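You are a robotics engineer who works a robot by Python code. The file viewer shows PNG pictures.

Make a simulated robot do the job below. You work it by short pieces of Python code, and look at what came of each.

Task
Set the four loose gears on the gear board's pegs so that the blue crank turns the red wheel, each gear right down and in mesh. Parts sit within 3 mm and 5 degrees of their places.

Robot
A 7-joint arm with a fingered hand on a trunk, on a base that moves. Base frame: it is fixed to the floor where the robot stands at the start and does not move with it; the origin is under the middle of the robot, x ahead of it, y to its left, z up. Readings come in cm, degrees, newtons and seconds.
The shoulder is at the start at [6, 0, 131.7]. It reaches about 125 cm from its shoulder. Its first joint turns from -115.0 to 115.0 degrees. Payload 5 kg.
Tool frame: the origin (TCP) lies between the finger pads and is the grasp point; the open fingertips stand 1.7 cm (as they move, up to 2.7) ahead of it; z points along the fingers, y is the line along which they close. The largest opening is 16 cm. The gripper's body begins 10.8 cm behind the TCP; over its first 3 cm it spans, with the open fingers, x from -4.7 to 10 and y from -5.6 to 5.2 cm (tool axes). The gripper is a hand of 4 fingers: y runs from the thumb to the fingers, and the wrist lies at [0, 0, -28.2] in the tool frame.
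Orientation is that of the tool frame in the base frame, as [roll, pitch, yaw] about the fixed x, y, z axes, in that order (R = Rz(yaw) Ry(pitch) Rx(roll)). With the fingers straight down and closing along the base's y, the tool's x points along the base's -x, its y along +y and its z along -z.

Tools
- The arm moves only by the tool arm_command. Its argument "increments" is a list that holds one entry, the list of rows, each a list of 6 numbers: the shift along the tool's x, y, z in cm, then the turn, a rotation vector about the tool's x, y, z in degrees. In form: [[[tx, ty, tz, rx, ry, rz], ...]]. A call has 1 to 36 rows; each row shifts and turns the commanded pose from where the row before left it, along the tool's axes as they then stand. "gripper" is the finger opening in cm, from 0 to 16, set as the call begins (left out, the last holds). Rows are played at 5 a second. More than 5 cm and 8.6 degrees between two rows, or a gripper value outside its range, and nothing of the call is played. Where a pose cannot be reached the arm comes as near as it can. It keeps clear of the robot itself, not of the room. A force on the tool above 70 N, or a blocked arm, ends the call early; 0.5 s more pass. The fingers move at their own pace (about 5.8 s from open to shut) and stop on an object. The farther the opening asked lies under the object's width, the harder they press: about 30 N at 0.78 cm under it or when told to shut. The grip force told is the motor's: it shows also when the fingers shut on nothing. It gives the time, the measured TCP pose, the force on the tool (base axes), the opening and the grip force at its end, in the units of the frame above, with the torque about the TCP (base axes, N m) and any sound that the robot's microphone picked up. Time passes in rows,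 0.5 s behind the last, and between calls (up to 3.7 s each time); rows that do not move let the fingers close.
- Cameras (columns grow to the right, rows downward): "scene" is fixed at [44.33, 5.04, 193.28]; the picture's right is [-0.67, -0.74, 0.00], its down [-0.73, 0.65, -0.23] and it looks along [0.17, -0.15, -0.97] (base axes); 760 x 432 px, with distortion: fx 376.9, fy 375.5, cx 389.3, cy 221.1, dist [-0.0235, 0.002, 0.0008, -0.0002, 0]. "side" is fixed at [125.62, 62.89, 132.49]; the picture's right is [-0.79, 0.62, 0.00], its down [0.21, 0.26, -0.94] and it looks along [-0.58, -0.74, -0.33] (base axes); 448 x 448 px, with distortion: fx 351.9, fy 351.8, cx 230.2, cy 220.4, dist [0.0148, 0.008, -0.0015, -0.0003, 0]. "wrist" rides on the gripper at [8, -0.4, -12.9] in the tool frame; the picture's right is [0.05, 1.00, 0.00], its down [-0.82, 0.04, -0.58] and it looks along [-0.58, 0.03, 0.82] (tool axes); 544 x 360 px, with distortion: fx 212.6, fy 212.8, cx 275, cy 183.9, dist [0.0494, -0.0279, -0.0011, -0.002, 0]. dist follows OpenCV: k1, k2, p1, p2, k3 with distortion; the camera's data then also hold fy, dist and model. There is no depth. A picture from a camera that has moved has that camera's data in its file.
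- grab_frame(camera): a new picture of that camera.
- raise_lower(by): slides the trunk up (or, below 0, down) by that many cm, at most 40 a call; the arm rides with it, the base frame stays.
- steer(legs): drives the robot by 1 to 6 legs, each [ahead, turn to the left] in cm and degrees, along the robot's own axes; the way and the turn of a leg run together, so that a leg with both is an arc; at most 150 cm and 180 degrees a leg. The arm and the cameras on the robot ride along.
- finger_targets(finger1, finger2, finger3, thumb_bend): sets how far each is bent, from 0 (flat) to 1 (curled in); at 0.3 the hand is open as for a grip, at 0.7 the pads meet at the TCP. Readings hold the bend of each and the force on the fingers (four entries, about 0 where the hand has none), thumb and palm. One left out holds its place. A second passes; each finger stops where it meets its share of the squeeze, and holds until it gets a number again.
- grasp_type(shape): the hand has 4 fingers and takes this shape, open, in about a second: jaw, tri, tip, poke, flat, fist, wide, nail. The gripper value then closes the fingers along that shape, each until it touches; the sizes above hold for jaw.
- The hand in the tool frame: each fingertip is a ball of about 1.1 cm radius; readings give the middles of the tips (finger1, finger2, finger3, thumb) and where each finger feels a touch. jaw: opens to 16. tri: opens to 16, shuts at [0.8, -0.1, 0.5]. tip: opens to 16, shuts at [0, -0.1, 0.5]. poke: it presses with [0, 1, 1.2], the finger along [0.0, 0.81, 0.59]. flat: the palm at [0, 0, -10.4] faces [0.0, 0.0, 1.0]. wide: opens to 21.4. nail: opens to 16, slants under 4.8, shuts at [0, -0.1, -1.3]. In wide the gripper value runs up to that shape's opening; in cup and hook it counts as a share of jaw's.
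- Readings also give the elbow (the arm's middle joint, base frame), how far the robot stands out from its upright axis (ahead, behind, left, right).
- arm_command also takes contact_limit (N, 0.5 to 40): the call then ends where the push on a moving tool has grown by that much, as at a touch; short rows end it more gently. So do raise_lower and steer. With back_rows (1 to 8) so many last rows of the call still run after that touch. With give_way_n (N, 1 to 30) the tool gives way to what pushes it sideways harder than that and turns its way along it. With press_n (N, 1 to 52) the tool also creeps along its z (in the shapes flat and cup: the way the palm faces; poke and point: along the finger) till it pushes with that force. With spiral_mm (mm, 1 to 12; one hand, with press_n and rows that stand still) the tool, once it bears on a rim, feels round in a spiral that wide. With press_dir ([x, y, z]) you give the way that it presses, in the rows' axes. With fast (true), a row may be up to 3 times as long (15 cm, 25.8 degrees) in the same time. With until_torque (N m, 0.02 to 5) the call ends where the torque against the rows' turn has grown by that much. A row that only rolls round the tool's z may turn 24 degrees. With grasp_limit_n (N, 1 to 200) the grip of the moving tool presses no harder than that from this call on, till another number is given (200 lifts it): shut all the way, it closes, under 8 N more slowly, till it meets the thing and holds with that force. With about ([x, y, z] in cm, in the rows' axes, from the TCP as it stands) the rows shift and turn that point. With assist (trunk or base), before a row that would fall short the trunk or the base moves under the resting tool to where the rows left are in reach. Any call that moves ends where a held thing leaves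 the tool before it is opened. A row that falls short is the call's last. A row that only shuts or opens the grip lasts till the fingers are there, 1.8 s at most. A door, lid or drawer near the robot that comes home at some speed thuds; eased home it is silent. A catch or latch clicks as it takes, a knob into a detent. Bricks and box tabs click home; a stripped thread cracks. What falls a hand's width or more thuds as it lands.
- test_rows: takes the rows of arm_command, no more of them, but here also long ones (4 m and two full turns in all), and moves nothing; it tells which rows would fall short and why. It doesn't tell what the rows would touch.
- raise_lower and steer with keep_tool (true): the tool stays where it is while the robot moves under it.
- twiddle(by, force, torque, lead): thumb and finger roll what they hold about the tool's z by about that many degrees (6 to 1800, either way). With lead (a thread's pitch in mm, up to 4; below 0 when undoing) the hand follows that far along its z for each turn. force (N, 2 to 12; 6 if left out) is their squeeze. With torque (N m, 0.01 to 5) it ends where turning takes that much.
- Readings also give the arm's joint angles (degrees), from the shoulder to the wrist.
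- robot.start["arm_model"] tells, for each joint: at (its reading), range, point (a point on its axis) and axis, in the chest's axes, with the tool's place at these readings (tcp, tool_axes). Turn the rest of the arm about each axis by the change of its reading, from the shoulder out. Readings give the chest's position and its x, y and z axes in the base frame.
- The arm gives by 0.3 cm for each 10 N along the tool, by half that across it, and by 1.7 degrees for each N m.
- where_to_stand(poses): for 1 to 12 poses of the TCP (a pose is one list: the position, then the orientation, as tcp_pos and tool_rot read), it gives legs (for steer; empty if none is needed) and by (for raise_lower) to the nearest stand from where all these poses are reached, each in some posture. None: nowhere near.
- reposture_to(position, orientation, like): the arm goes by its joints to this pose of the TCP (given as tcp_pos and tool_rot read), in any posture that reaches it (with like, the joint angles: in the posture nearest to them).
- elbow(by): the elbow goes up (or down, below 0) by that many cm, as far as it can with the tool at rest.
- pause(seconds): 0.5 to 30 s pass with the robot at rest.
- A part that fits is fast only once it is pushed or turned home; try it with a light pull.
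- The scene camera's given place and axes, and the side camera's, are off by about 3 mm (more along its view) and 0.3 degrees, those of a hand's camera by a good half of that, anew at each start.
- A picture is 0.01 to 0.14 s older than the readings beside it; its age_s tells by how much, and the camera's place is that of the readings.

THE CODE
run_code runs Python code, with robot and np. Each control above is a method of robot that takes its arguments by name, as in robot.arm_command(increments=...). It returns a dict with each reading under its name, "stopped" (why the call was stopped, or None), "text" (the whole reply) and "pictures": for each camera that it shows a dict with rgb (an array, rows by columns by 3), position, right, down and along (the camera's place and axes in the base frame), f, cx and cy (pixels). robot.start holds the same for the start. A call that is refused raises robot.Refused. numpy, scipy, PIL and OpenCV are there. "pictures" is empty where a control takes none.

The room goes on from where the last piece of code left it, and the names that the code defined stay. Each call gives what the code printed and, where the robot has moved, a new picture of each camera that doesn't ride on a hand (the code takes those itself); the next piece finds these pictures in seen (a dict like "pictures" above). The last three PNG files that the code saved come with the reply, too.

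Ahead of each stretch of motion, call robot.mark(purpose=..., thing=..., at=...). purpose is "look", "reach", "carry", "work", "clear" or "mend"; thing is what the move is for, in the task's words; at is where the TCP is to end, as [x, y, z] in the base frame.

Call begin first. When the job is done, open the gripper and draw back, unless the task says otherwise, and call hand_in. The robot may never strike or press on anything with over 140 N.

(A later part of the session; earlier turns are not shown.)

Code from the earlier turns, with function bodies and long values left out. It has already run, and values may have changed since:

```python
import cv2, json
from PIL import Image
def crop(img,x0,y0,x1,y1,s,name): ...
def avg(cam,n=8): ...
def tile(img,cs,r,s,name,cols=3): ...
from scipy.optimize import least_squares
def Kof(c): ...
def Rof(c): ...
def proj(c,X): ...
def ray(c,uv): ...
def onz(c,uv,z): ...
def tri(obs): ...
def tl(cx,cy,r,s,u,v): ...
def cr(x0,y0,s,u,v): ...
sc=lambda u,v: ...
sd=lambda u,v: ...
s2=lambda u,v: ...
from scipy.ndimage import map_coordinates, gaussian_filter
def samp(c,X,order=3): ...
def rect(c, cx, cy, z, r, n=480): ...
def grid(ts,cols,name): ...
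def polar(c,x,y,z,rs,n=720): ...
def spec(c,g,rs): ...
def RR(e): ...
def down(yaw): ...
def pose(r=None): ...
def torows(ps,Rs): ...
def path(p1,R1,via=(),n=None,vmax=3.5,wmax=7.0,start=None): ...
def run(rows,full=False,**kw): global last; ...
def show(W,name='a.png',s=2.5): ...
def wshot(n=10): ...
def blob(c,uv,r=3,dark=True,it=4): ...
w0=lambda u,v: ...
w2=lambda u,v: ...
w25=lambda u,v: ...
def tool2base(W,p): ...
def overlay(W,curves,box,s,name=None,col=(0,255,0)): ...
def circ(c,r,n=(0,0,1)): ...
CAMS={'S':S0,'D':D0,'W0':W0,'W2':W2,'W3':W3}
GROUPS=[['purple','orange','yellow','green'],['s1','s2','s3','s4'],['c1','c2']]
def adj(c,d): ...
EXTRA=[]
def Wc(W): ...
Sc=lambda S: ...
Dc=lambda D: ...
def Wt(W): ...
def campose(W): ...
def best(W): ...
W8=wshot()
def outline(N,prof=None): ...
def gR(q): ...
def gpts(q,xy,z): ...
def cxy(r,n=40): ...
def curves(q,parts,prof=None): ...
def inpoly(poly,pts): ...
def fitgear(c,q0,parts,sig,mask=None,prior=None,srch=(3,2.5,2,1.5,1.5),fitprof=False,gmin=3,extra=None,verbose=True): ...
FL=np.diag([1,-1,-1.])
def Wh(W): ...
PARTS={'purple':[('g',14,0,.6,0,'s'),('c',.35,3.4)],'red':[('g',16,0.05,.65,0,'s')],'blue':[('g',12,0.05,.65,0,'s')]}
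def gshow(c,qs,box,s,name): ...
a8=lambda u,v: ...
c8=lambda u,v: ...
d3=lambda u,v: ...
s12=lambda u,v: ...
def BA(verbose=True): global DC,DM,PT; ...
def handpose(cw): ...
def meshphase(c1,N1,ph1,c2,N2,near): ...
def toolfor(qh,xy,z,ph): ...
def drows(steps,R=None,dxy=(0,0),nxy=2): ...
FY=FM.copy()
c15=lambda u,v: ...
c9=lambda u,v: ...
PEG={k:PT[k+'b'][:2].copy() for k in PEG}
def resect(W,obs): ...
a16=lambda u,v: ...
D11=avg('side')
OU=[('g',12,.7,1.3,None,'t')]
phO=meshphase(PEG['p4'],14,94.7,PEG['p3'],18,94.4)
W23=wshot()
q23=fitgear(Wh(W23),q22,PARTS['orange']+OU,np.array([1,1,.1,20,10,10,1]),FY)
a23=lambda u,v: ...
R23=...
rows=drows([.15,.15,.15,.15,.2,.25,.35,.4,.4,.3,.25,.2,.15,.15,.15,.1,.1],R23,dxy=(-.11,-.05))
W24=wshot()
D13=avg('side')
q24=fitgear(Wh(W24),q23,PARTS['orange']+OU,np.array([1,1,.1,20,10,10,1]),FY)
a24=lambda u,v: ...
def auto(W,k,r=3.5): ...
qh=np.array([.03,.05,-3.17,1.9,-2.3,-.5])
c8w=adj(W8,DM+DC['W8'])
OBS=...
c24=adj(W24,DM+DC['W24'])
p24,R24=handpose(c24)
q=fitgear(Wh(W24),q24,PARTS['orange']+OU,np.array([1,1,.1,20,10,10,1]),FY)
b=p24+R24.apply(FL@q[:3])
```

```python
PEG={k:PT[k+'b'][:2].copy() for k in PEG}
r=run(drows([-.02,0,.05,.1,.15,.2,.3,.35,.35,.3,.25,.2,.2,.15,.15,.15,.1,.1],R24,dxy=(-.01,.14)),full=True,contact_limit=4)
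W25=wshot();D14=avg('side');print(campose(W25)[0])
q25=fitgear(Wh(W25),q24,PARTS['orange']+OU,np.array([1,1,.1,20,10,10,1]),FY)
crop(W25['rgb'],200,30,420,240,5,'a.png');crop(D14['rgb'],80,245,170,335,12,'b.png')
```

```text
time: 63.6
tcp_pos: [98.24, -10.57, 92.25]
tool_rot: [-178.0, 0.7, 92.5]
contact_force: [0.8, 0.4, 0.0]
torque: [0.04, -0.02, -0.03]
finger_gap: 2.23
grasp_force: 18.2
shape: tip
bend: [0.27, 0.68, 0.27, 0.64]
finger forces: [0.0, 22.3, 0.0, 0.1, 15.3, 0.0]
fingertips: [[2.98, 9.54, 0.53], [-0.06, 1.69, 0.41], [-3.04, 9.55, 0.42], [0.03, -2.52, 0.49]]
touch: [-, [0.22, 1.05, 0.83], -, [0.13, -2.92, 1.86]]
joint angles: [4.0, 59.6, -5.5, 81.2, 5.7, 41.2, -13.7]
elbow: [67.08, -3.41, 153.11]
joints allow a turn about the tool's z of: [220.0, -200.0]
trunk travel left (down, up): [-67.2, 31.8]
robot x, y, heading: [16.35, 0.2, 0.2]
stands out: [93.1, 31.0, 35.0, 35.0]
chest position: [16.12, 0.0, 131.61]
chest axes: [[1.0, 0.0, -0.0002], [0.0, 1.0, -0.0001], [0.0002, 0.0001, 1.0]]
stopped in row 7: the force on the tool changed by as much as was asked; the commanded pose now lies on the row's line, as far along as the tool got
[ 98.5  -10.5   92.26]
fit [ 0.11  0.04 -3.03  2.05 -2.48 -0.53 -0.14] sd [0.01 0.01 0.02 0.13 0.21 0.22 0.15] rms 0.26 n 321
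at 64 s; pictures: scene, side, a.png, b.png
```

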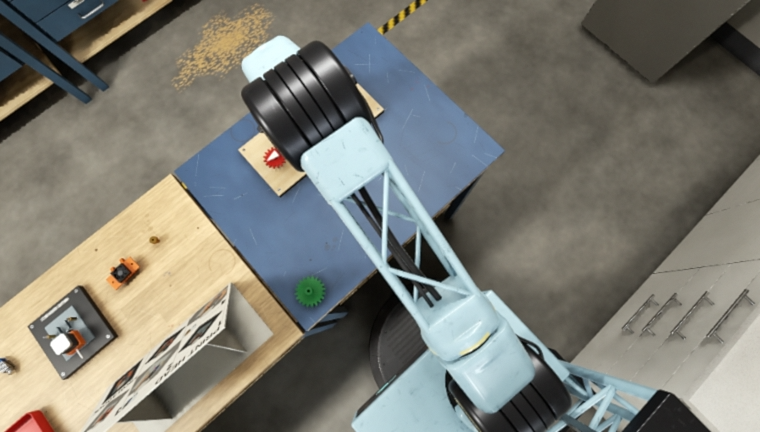

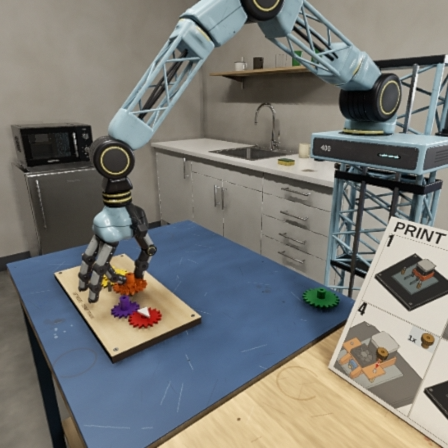

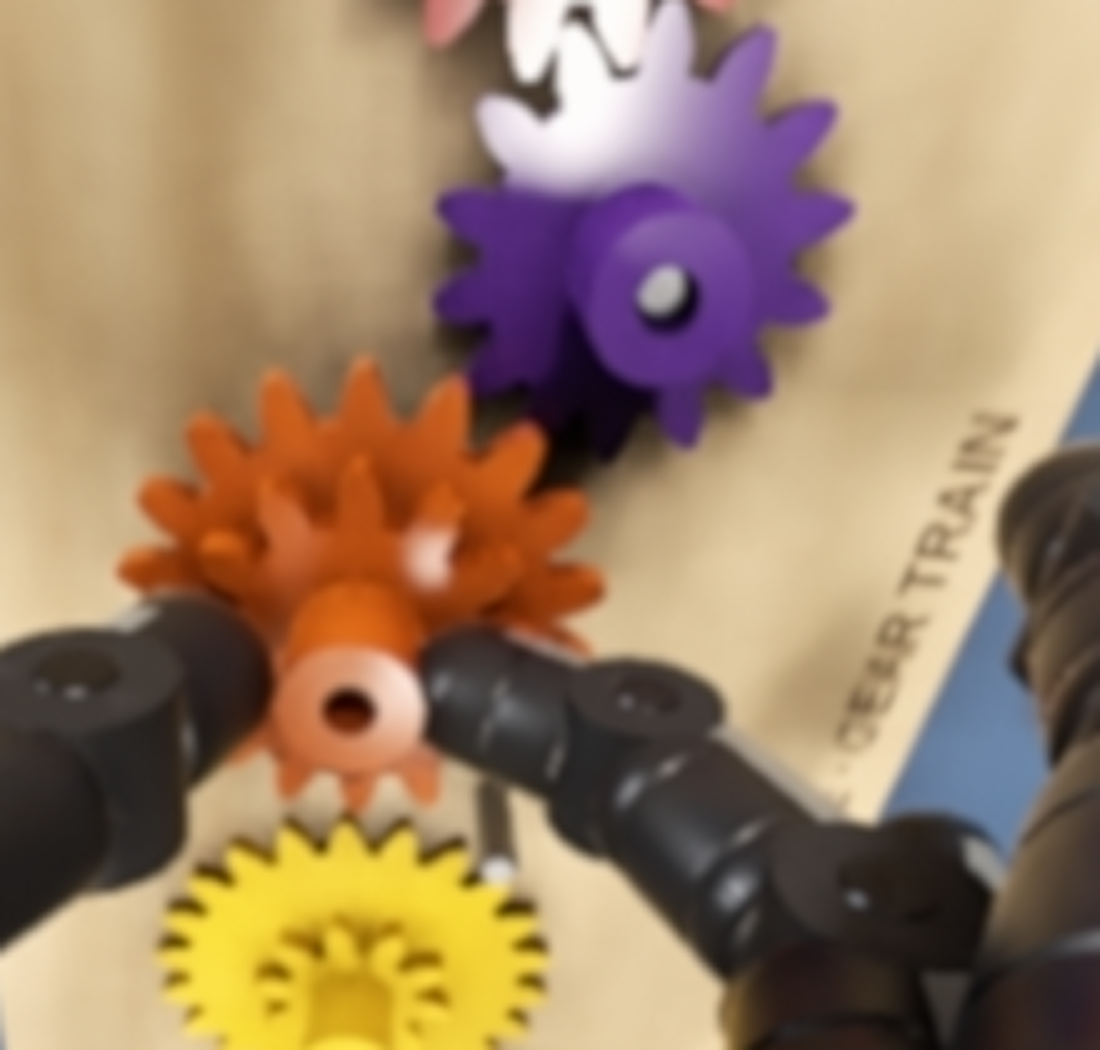

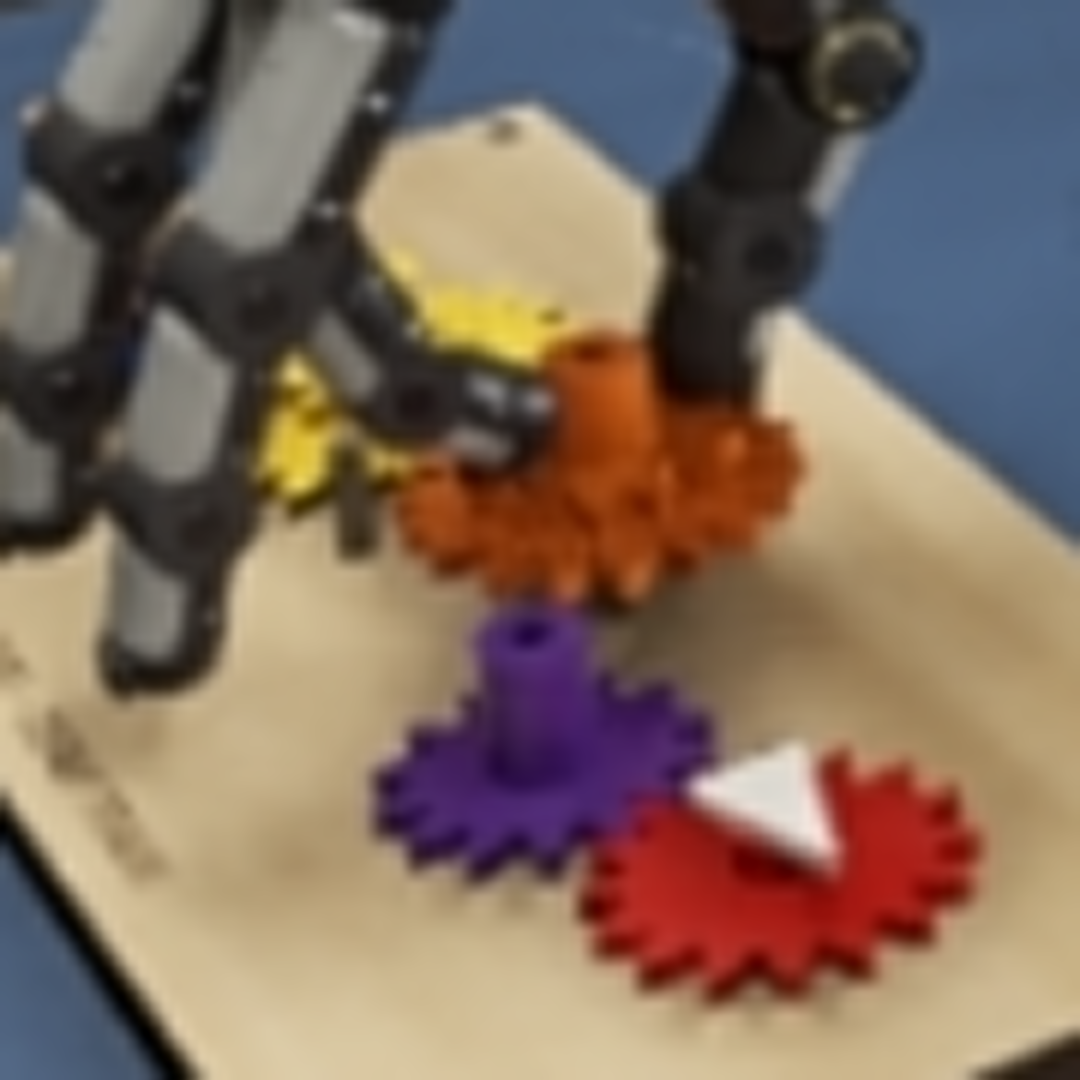

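```python
a25=lambda u,v:cr(200,30,5,u,v)
c25,p25,R25=resect(W25,[('p2t',a25(497,873),.4),('p4t',a25(660,290),.5),('p4h',a25(668,299),.5),auto(W25,'s1'),auto(W25,'s2'),auto(W25,'p1h')])
print(p24)
b=p25+R25.apply(FL@q25[:3]);print('bottom',b,'peg',PEG['p3'])
print(tri([(c25,a25(349,709)),(Dc(D14),cr(80,245,12,588,351))]))
qd=fitgear(Dc(D14),[*b,phO,0,0],PARTS['orange'],np.array([.1,.02,1,20,5,5]),srch=(1.5,1,1))
def shift(A,B,box):
    x0,y0,x1,y1=box;a=A['rgb'].astype(float);b=B['rgb'].astype(float);V,U=np.mgrid[y0:y1,x0:x1]
    f=lambda d:np.concatenate([(map_coordinates(b[...,k],[V+d[1],U+d[0]],order=3)*d[2]+d[3]-a[y0:y1,x0:x1,k]).ravel() for k in range(3)])
    return least_squares(f,[0.01,0.01,1,0],diff_step=None).x[:2]
for A,B in ((W23,W24),(W24,W25)):
    print('hole',shift(A,B,(262,164,279,180)),'top teeth',shift(A,B,(250,98,290,116)),'left',shift(A,B,(222,122,238,146)),'low',shift(A,B,(254,184,288,191)))
# the peg p3 as seen earlier, against the model
c8w=adj(W8,DM+DC['W8'])
overlay(c8w,[circ([*PEG[k],z],.3) for k in ('p3','p4') for z in (86.51,89.01)],(205,75,295,160),14,'a.png');
```

```text
resect [-0.1  -0.05  0.01  0.03  0.06  0.01] res [-0.05 -0.81 -0.34 -0.28  0.19  0.48 -0.08  0.14 -0.05  0.26  0.04  0.  ] tcp [ 98.38 -10.48  92.23] [-178.02    0.73   92.51]
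[ 98.35 -10.64  92.35]
bottom [ 98.22 -10.41  89.21] peg [ 98.19 -10.51]
(array([ 98.2 , -10.49,  92.36]), [array([0.39, 0.33]), array([0.15, 0.03])])
fit [ 98.29 -10.41  89.11  96.14  -0.42  -1.51] sd [0.03 0.02 0.02 0.56 0.43 0.49] rms 0.12 n 256 
hole [-0.97  0.01] top teeth [-0.42 -0.18] left [-0.34 -0.05] low [-0.13  1.32]
hole [ 0.12 -0.03] top teeth [-0.02  0.15] left [ 0.   -0.18] low [ 0.14 -0.16]
at 64 s; pictures: a.png
```

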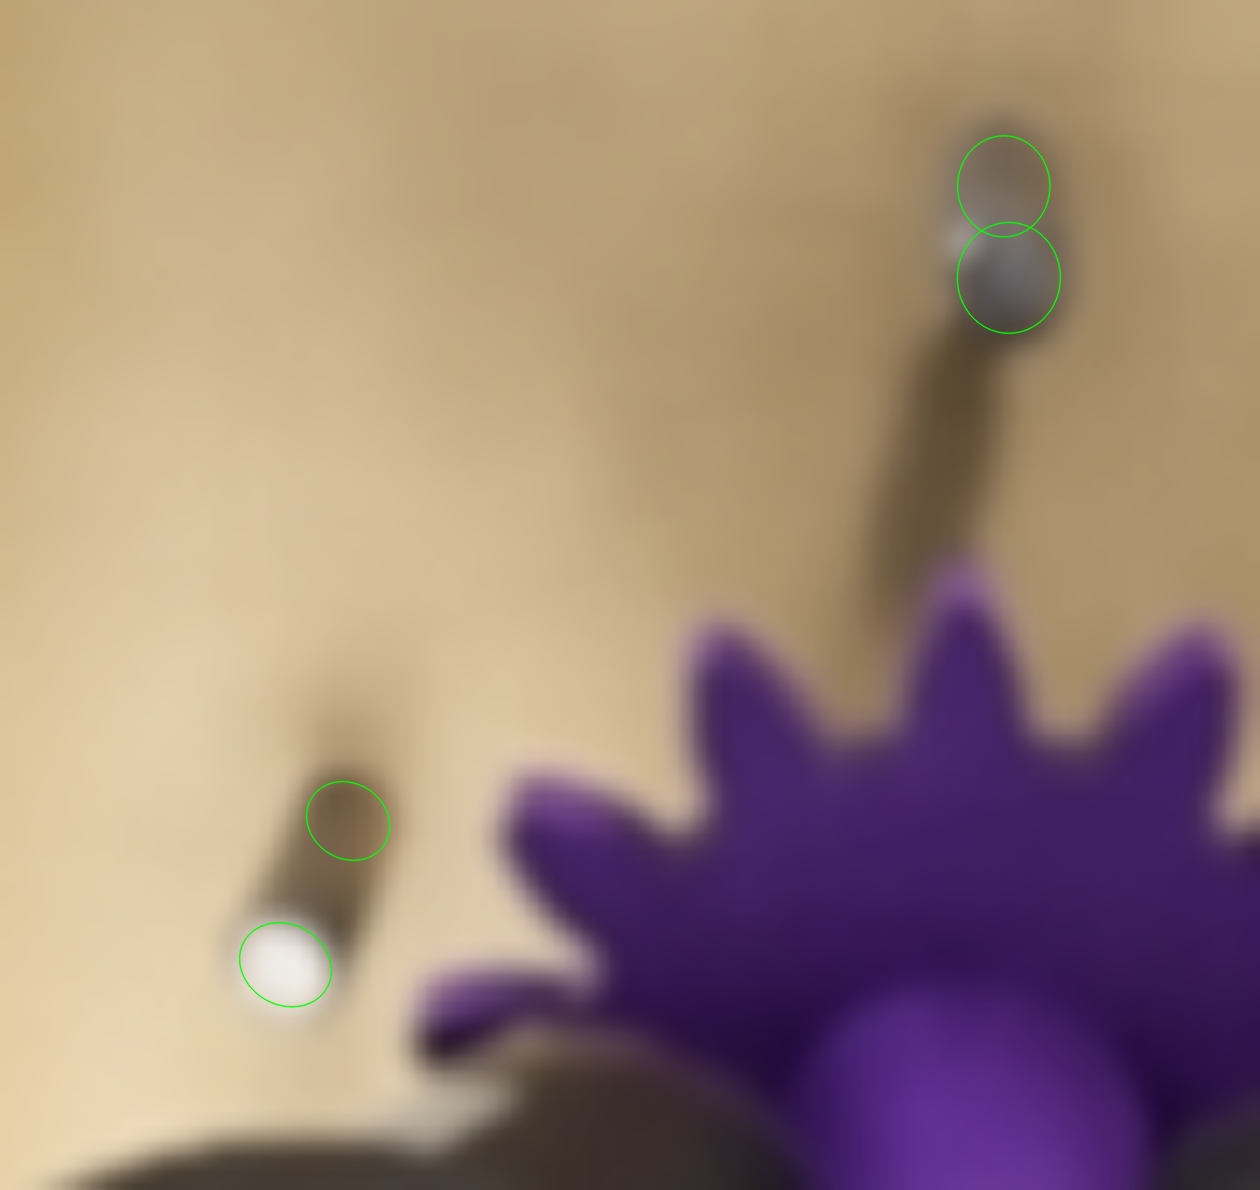

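```python
r=run(drows([0,.03,.06,.08,.12,.2,.3,.35,.35,.3,.25,.2,.15,.15,.15,.1,.1],R25,dxy=(-.09,-.01)),full=True,contact_limit=5.5)
W26=wshot();D15=avg('side');print(campose(W26)[0])
q26=fitgear(Wh(W26),q25,PARTS['orange']+OU,np.array([1,1,.1,20,10,10,1]),FY)
crop(W26['rgb'],200,30,420,240,5,'a.png');crop(D15['rgb'],80,245,170,335,12,'b.png')
```

```text
time: 66.6
tcp_pos: [98.3, -10.53, 90.36]
tool_rot: [-178.1, 0.7, 92.5]
contact_force: [4.4, 1.5, -0.8]
torque: [0.0, -0.06, -0.01]
finger_gap: 2.04
grasp_force: 18.2
shape: tip
bend: [0.27, 0.68, 0.27, 0.65]
finger forces: [0.1, 17.1, 0.0, 0.1, 13.3, 0.1]
fingertips: [[2.98, 9.54, 0.53], [-0.06, 1.69, 0.41], [-3.04, 9.55, 0.42], [0.02, -2.23, 0.29]]
touch: [-, [0.1, 0.92, 0.47], -, [-0.11, -1.25, 0.25]]
joint angles: [4.2, 61.1, -5.4, 80.8, 5.7, 40.0, -13.7]
elbow: [67.92, -3.8, 152.07]
joints allow a turn about the tool's z of: [220.0, -200.0]
trunk travel left (down, up): [-67.2, 31.8]
robot x, y, heading: [16.35, 0.2, 0.2]
stands out: [93.0, 31.0, 35.0, 35.0]
chest position: [16.14, 0.0, 131.6]
chest axes: [[1.0, 0.0001, -0.0004], [-0.0001, 1.0, 0.0], [0.0004, 0.0, 1.0]]
stopped in row 12: the force on the tool changed by as much as was asked; the commanded pose now lies on the row's line, as far along as the tool got
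[ 98.37 -10.58  90.42]
fit [ 0.18  0.02 -3.    4.42 -2.97  0.33 -0.09] sd [0.01 0.01 0.03 0.16 0.24 0.31 0.15] rms 0.35 n 296
at 67 s; pictures: scene, side, a.png, b.png
```

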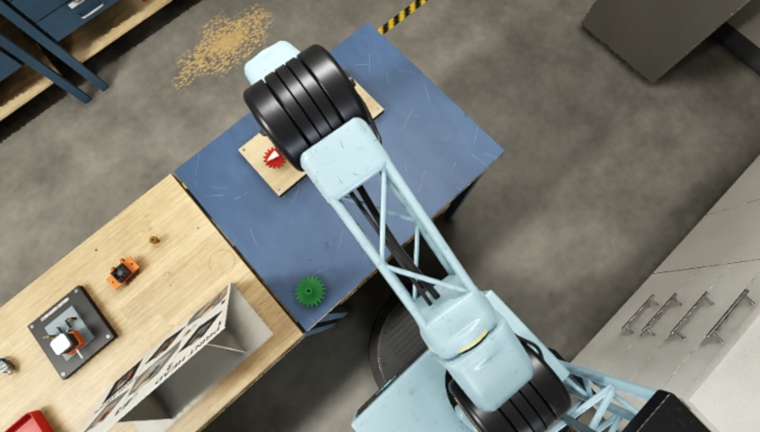

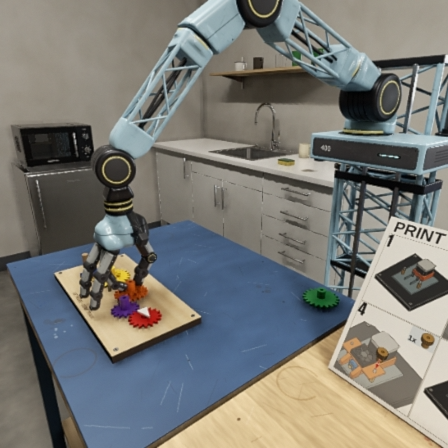

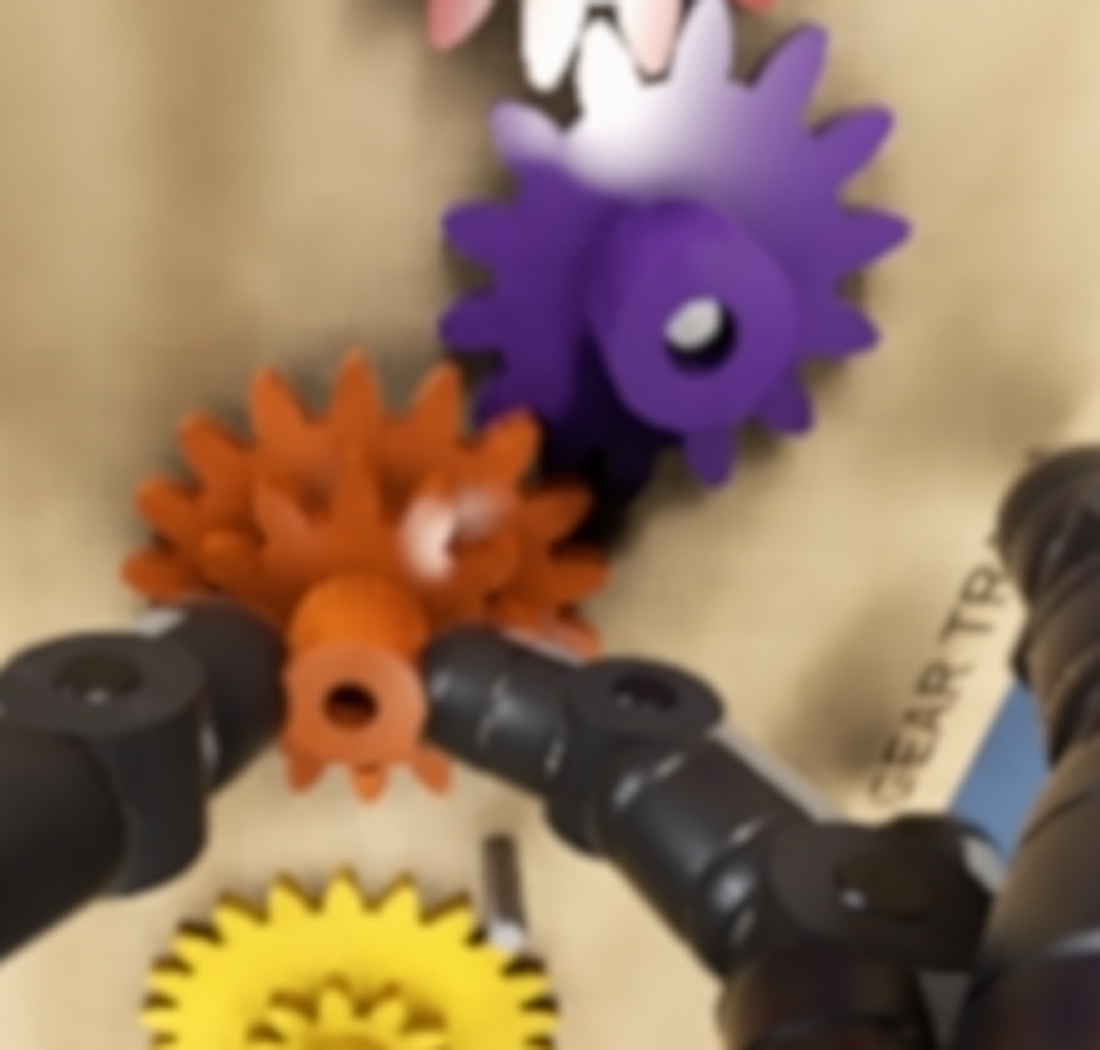

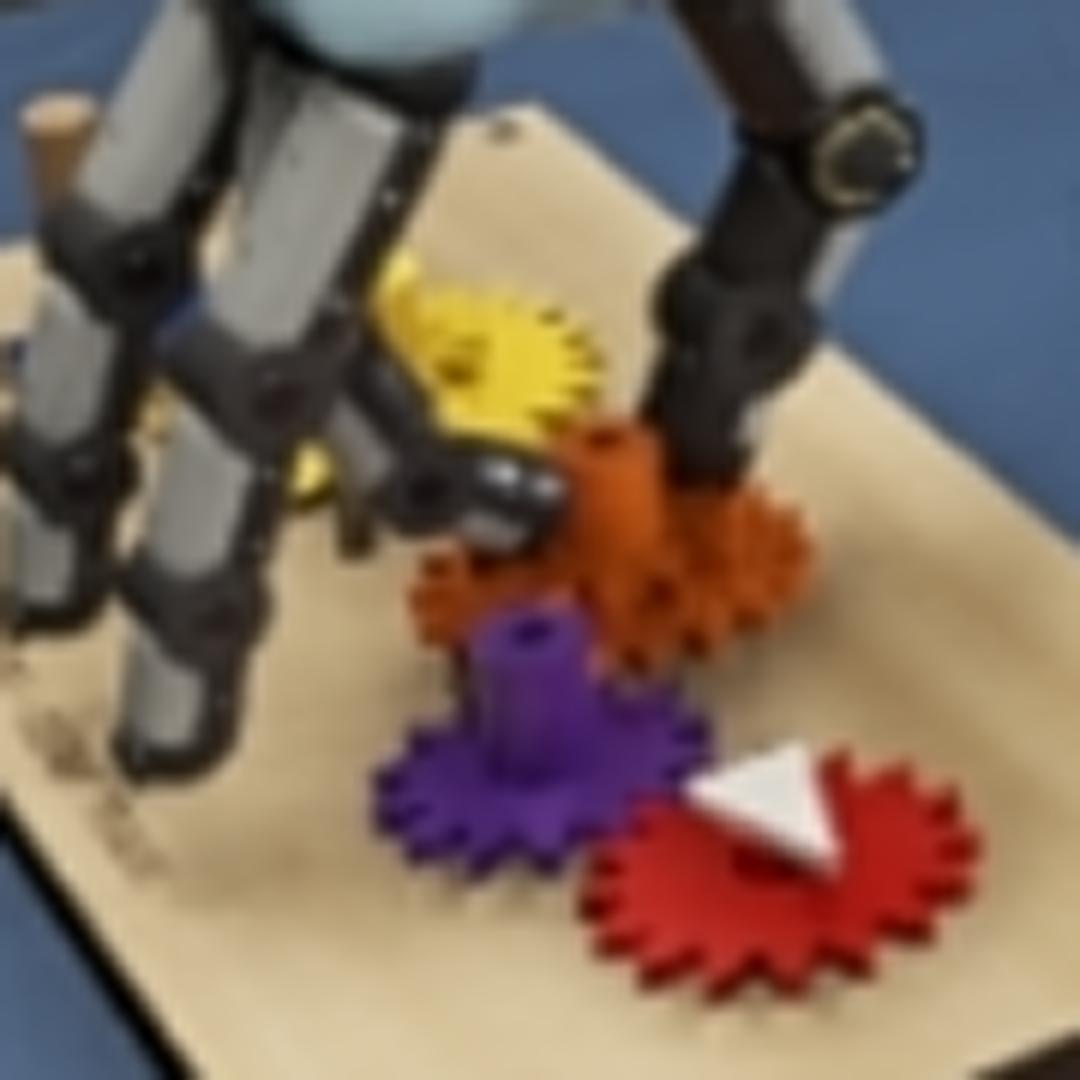

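```python
p26,R26=best(W26)
rows=drows([0,0,.1,.15,.15,.15,.15,.1,.1,.1,.1],R26,dxy=(.09,.03));rows[0][5]=1.4;rows[1][5]=1.4
r=run(rows,full=True,contact_limit=6)
W27=wshot();D16=avg('side');print(campose(W27)[0])
q27=fitgear(Wh(W27),q26,PARTS['orange']+OU,np.array([1,1,.1,20,10,10,1]),FY)
crop(W27['rgb'],200,30,420,240,5,'a.png');crop(D16['rgb'],80,245,170,335,12,'b.png')
```

```text
time: 68.2
tcp_pos: [98.34, -10.55, 90.32]
tool_rot: [-178.4, 0.7, 89.2]
contact_force: [2.3, 0.5, 2.6]
torque: [0.03, -0.04, 0.02]
finger_gap: 2.03
grasp_force: 17.8
shape: tip
bend: [0.27, 0.68, 0.27, 0.65]
finger forces: [0.1, 16.3, 0.1, 0.1, 14.6, 0.0]
fingertips: [[2.98, 9.54, 0.53], [-0.06, 1.69, 0.41], [-3.04, 9.55, 0.42], [0.02, -2.23, 0.29]]
touch: [-, [0.06, 0.77, 0.52], -, [-0.03, -1.19, 0.34]]
joint angles: [3.9, 61.2, -5.9, 80.7, 6.7, 39.9, -11.3]
elbow: [67.71, -3.77, 151.78]
joints allow a turn about the tool's z of: [220.0, -200.0]
trunk travel left (down, up): [-67.2, 31.8]
robot x, y, heading: [16.35, 0.2, 0.2]
stands out: [93.0, 31.0, 35.0, 35.0]
chest position: [16.1, 0.0, 131.6]
chest axes: [[1.0, 0.0001, -0.0001], [-0.0001, 1.0, -0.0001], [0.0001, 0.0001, 1.0]]
stopped in row 6: the force on the tool changed by as much as was asked; the commanded pose now lies on the row's line, as far along as the tool got
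[ 98.47 -10.53  90.36]
fit [ 0.2   0.04 -3.03  6.04 -3.23 -1.21  0.17] sd [0.01 0.01 0.03 0.15 0.23 0.29 0.15] rms 0.3 n 291
at 68 s; pictures: scene, side, a.png, b.png
```

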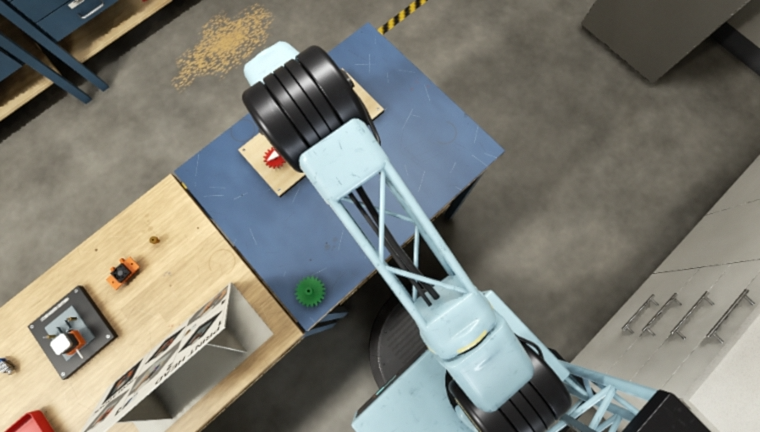

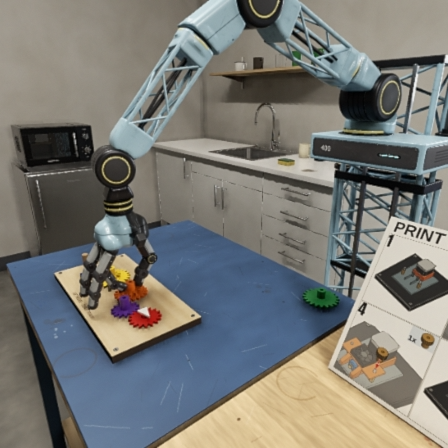

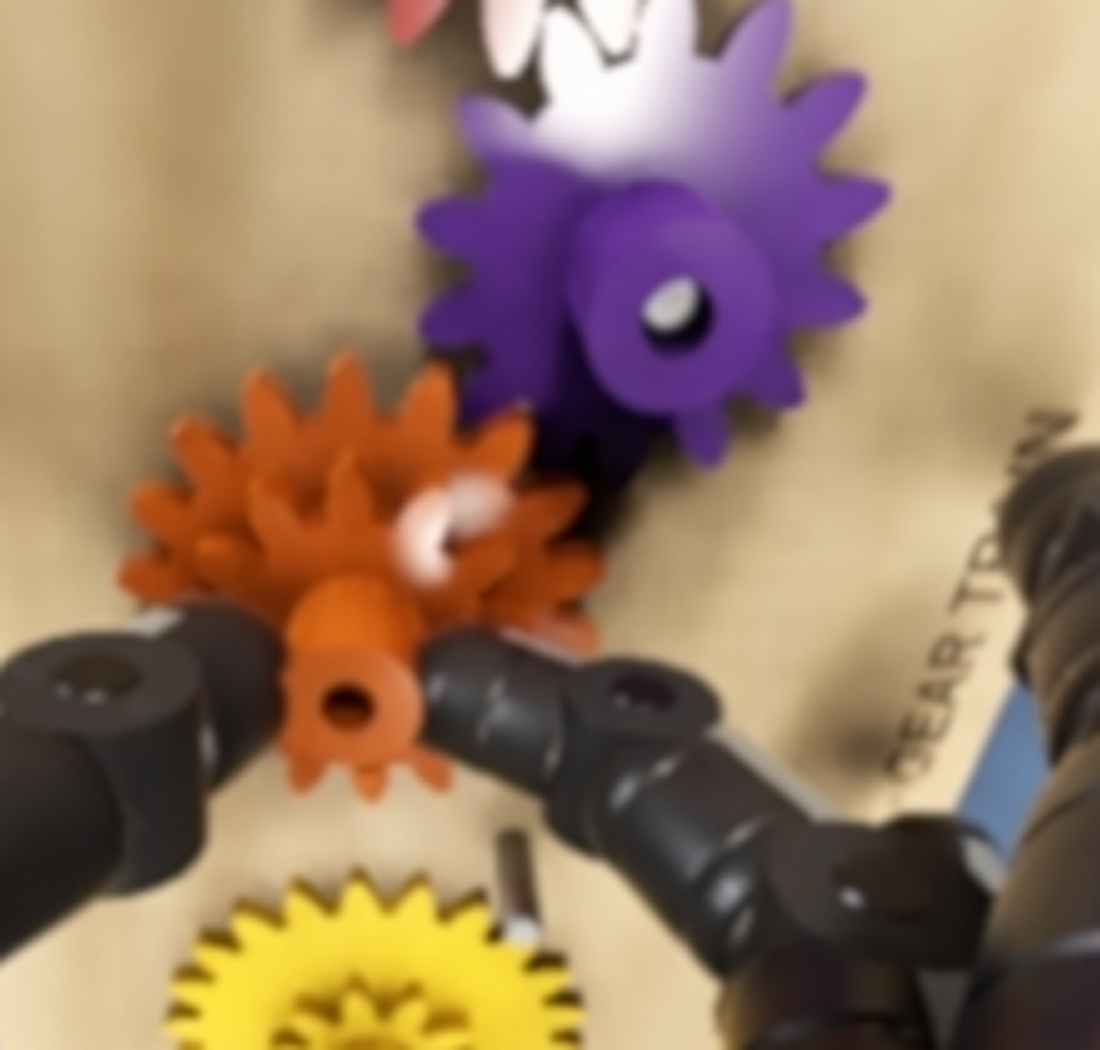

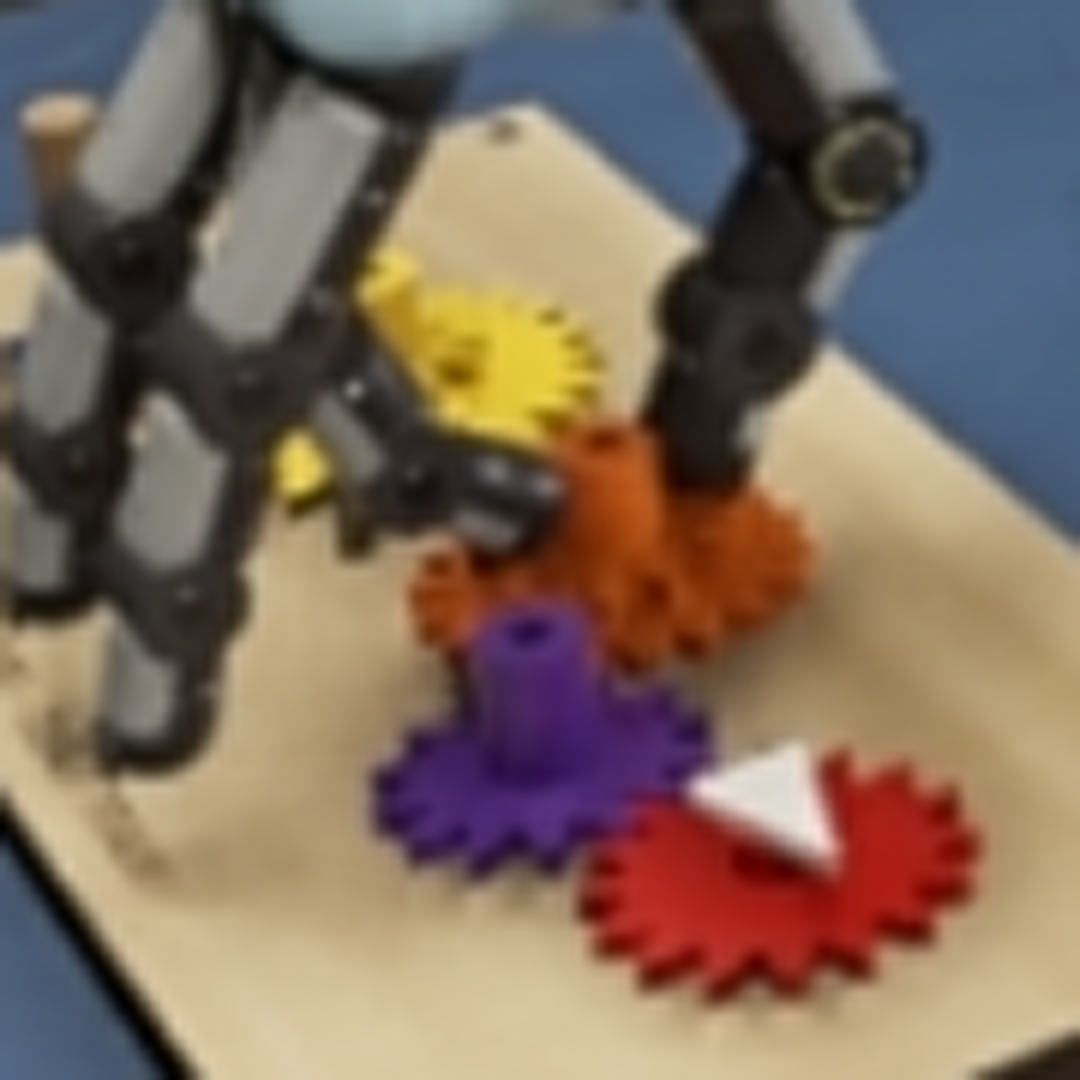

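```python
c27,p27,R27=resect(W27,[('p2t',a25(521,931),.4),('p4h',a25(677,315),.5),auto(W27,'s1'),auto(W27,'s2'),auto(W27,'p1h')])
M=np.zeros((360,544),np.uint8);M[:104,278:]=1;M[:126,330:]=1
qp=fitgear(c27,[*PEG['p4'],86.55,95,0,0],PARTS['purple'][:1],np.array([.1,.1,.01,20,.05,.05]),M)
b=p27+R27.apply(FL@q27[:3])
qo=fitgear(c27,[*b,95.2,0,0,0],PARTS['orange']+OU,np.array([1,1,.1,20,10,10,1]),FY)
print('wanted',meshphase(qp[:2],14,qp[3],qo[:2],18,94.4),meshphase(PEG['p4'],14,qp[3],PEG['p3'],18,94.4),np.linalg.norm(qp[:2]-qo[:2]))
def bright(c,g=.5):
    c=dict(c);c['rgb']=(255*(c['rgb']/255.)**g).astype(np.uint8);return c
gshow(bright(c27),[(qp,PARTS['purple'][:1]),(qo,PARTS['orange'])],(260,80,345,165),12,'a.png')
crop(bright(c27)['rgb'],260,80,345,165,12,'c.png')
def plan(gs,cx,cy,r,name,n=900):
    im=np.full((n,n,3),255,np.uint8)
    for (x,y,N,ph),col in zip(gs,[(150,0,200),(255,100,0),(0,150,0),(200,160,0)]):
        o=gpts(np.array([x,y,0,ph,0,0.]),outline(N),0)
        cv2.polylines(im,[np.round(np.c_[(o[:,0]-cx+r),(cy+r-o[:,1])]*n/2/r*16).astype(np.int32)],True,col,1,cv2.LINE_AA,4)
    Image.fromarray(im).save(name)
plan([(*qp[:2],14,qp[3]),(*qo[:2],18,qo[3])],100.2,-7.5,2.5,'b.png')
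```

```text
resect [-0.07 -0.03  0.02 -0.01  0.06 -0.03] res [-0.15 -0.21  0.22  0.15 -0.07 -0.01 -0.1   0.12 -0.02 -0.09] tcp [ 98.38 -10.52  90.33] [-178.26    0.68   89.32]
fit [101.9   -5.19  86.71  95.3    0.04   0.02] sd [0.01 0.   0.02 0.05 0.06 0.05] rms 0.47 n 248 
fit [ 98.26 -10.34  87.27  95.56   1.07  -1.66   0.14] sd [0.01 0.01 0.03 0.14 0.27 0.23 0.15] rms 0.28 n 293 
wanted 93.32651106294088 93.77300749746848 6.31153281954611
at 68 s; pictures: a.png, c.png, b.png
```

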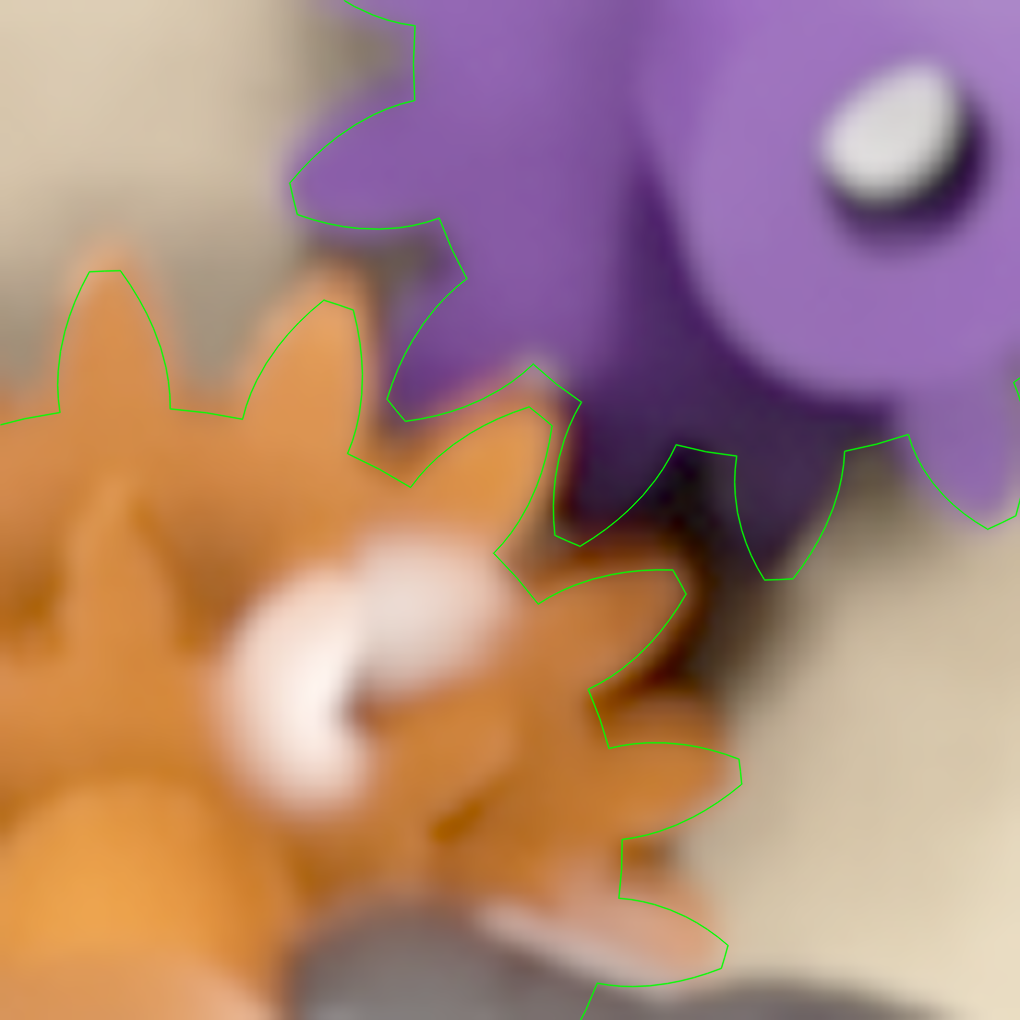

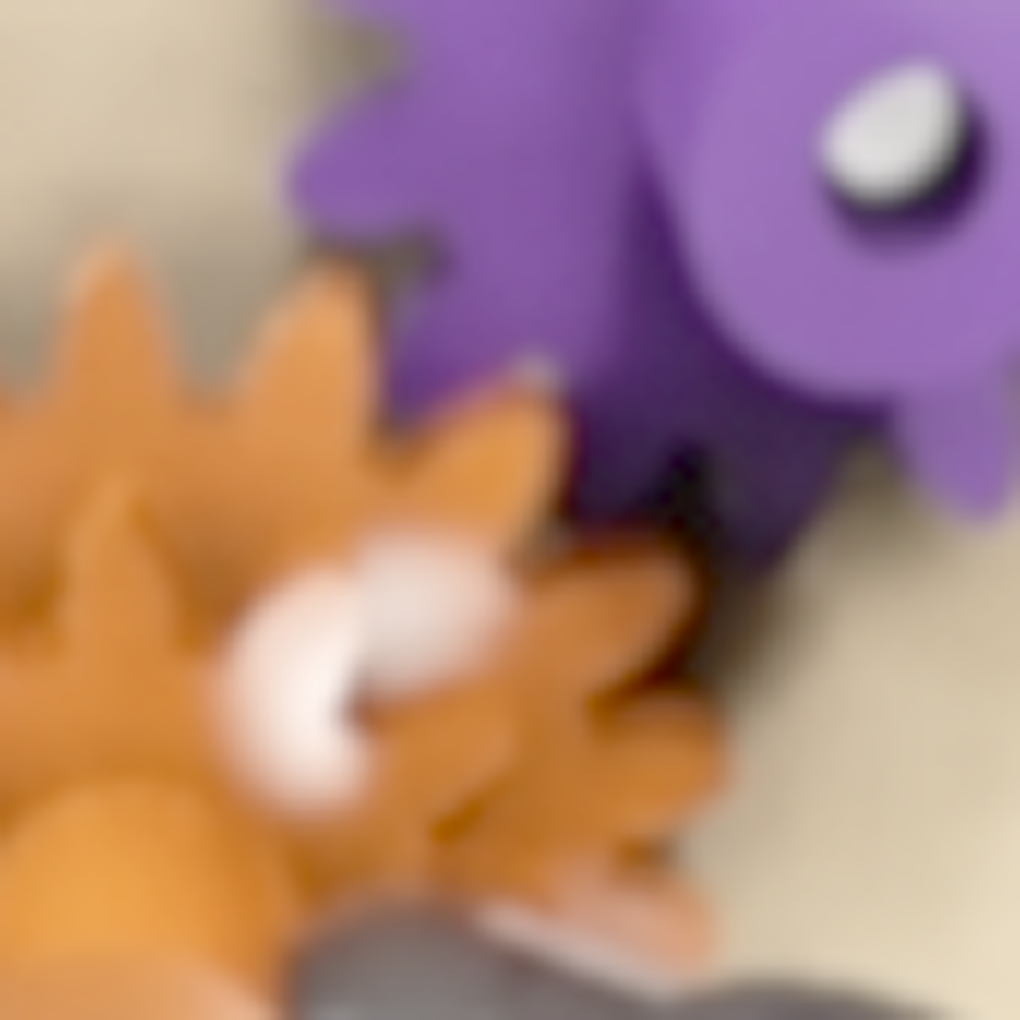

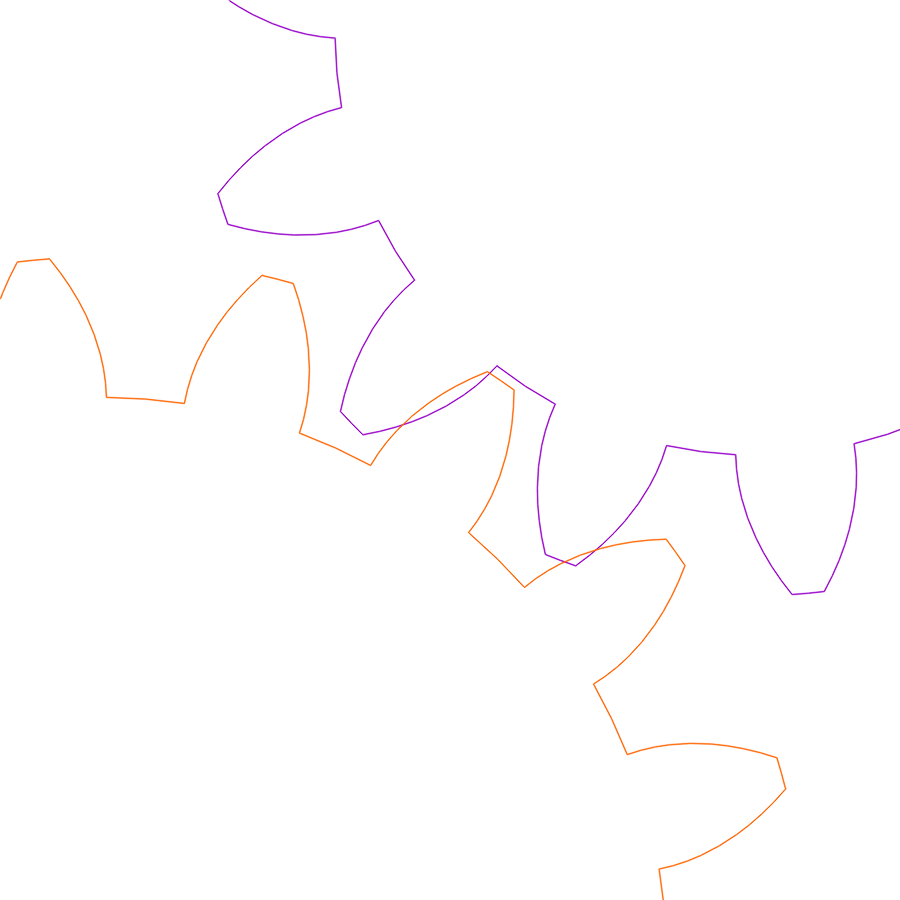

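```python
robot.mark(purpose='work',thing='orange gear',at=[98.35,-10.5,89.7])
rows=drows([-.18,0,0],R27,dxy=(.03,0),nxy=1);rows[1][5]=1.1;rows[2][5]=1.0
r=run(rows)
W28=wshot();c=Wc(W28)
qp=fitgear(c,qp,PARTS['purple'][:1],np.array([.3,.3,.01,20,.05,.05]),M,srch=(4,3,2.5,2,1.5))
qo=fitgear(c,qo+[0,0,.1,-2,0,0,0],PARTS['orange']+OU,np.array([1,1,.1,20,10,10,1]),FY,srch=(4,3,2.5,2,1.5))
print('wanted',meshphase(qp[:2],14,qp[3],qo[:2],18,94.4),meshphase(PEG['p4'],14,qp[3],PEG['p3'],18,94.4))
gshow(bright(c),[(qp,PARTS['purple'][:1]),(qo,PARTS['orange'])],(260,80,345,165),12,'a.png');
```

```text
{'time': 69.1, 'tcp_pos': [98.35, -10.66, 90.57], 'tool_rot': [-178.0, 1.0, 87.6], 'contact_force': [2.8, 0.8, -1.0], 'torque': [0.03, -0.03, -0.01], 'finger_gap': 2.03, 'grasp_force': 17.7, 'finger forces': [0.1, 15.8, 0.0, 0.0, 14.0, 0.1], 'fingertips': [[2.98, 9.54, 0.53], [-0.06, 1.69, 0.41], [-3.04, 9.55, 0.42], [0.02, -2.23, 0.29]], 'joint angles': [3.3, 61.2, -6.6, 80.6, 7.1, 40.4, -9.6], 'stopped': None}
fit [101.93  -5.28  86.73  95.2    0.06   0.06] sd [0.   0.   0.01 0.05 0.05 0.06] rms 0.37 n 243 
fit [ 98.27 -10.43  87.43  93.39   0.42  -1.06   0.  ] sd [0.01 0.01 0.03 0.13 0.27 0.22 0.15] rms 0.31 n 303 
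wanted 93.03139130105359 93.85248038291903
at 69 s; pictures: scene, side, a.png
```

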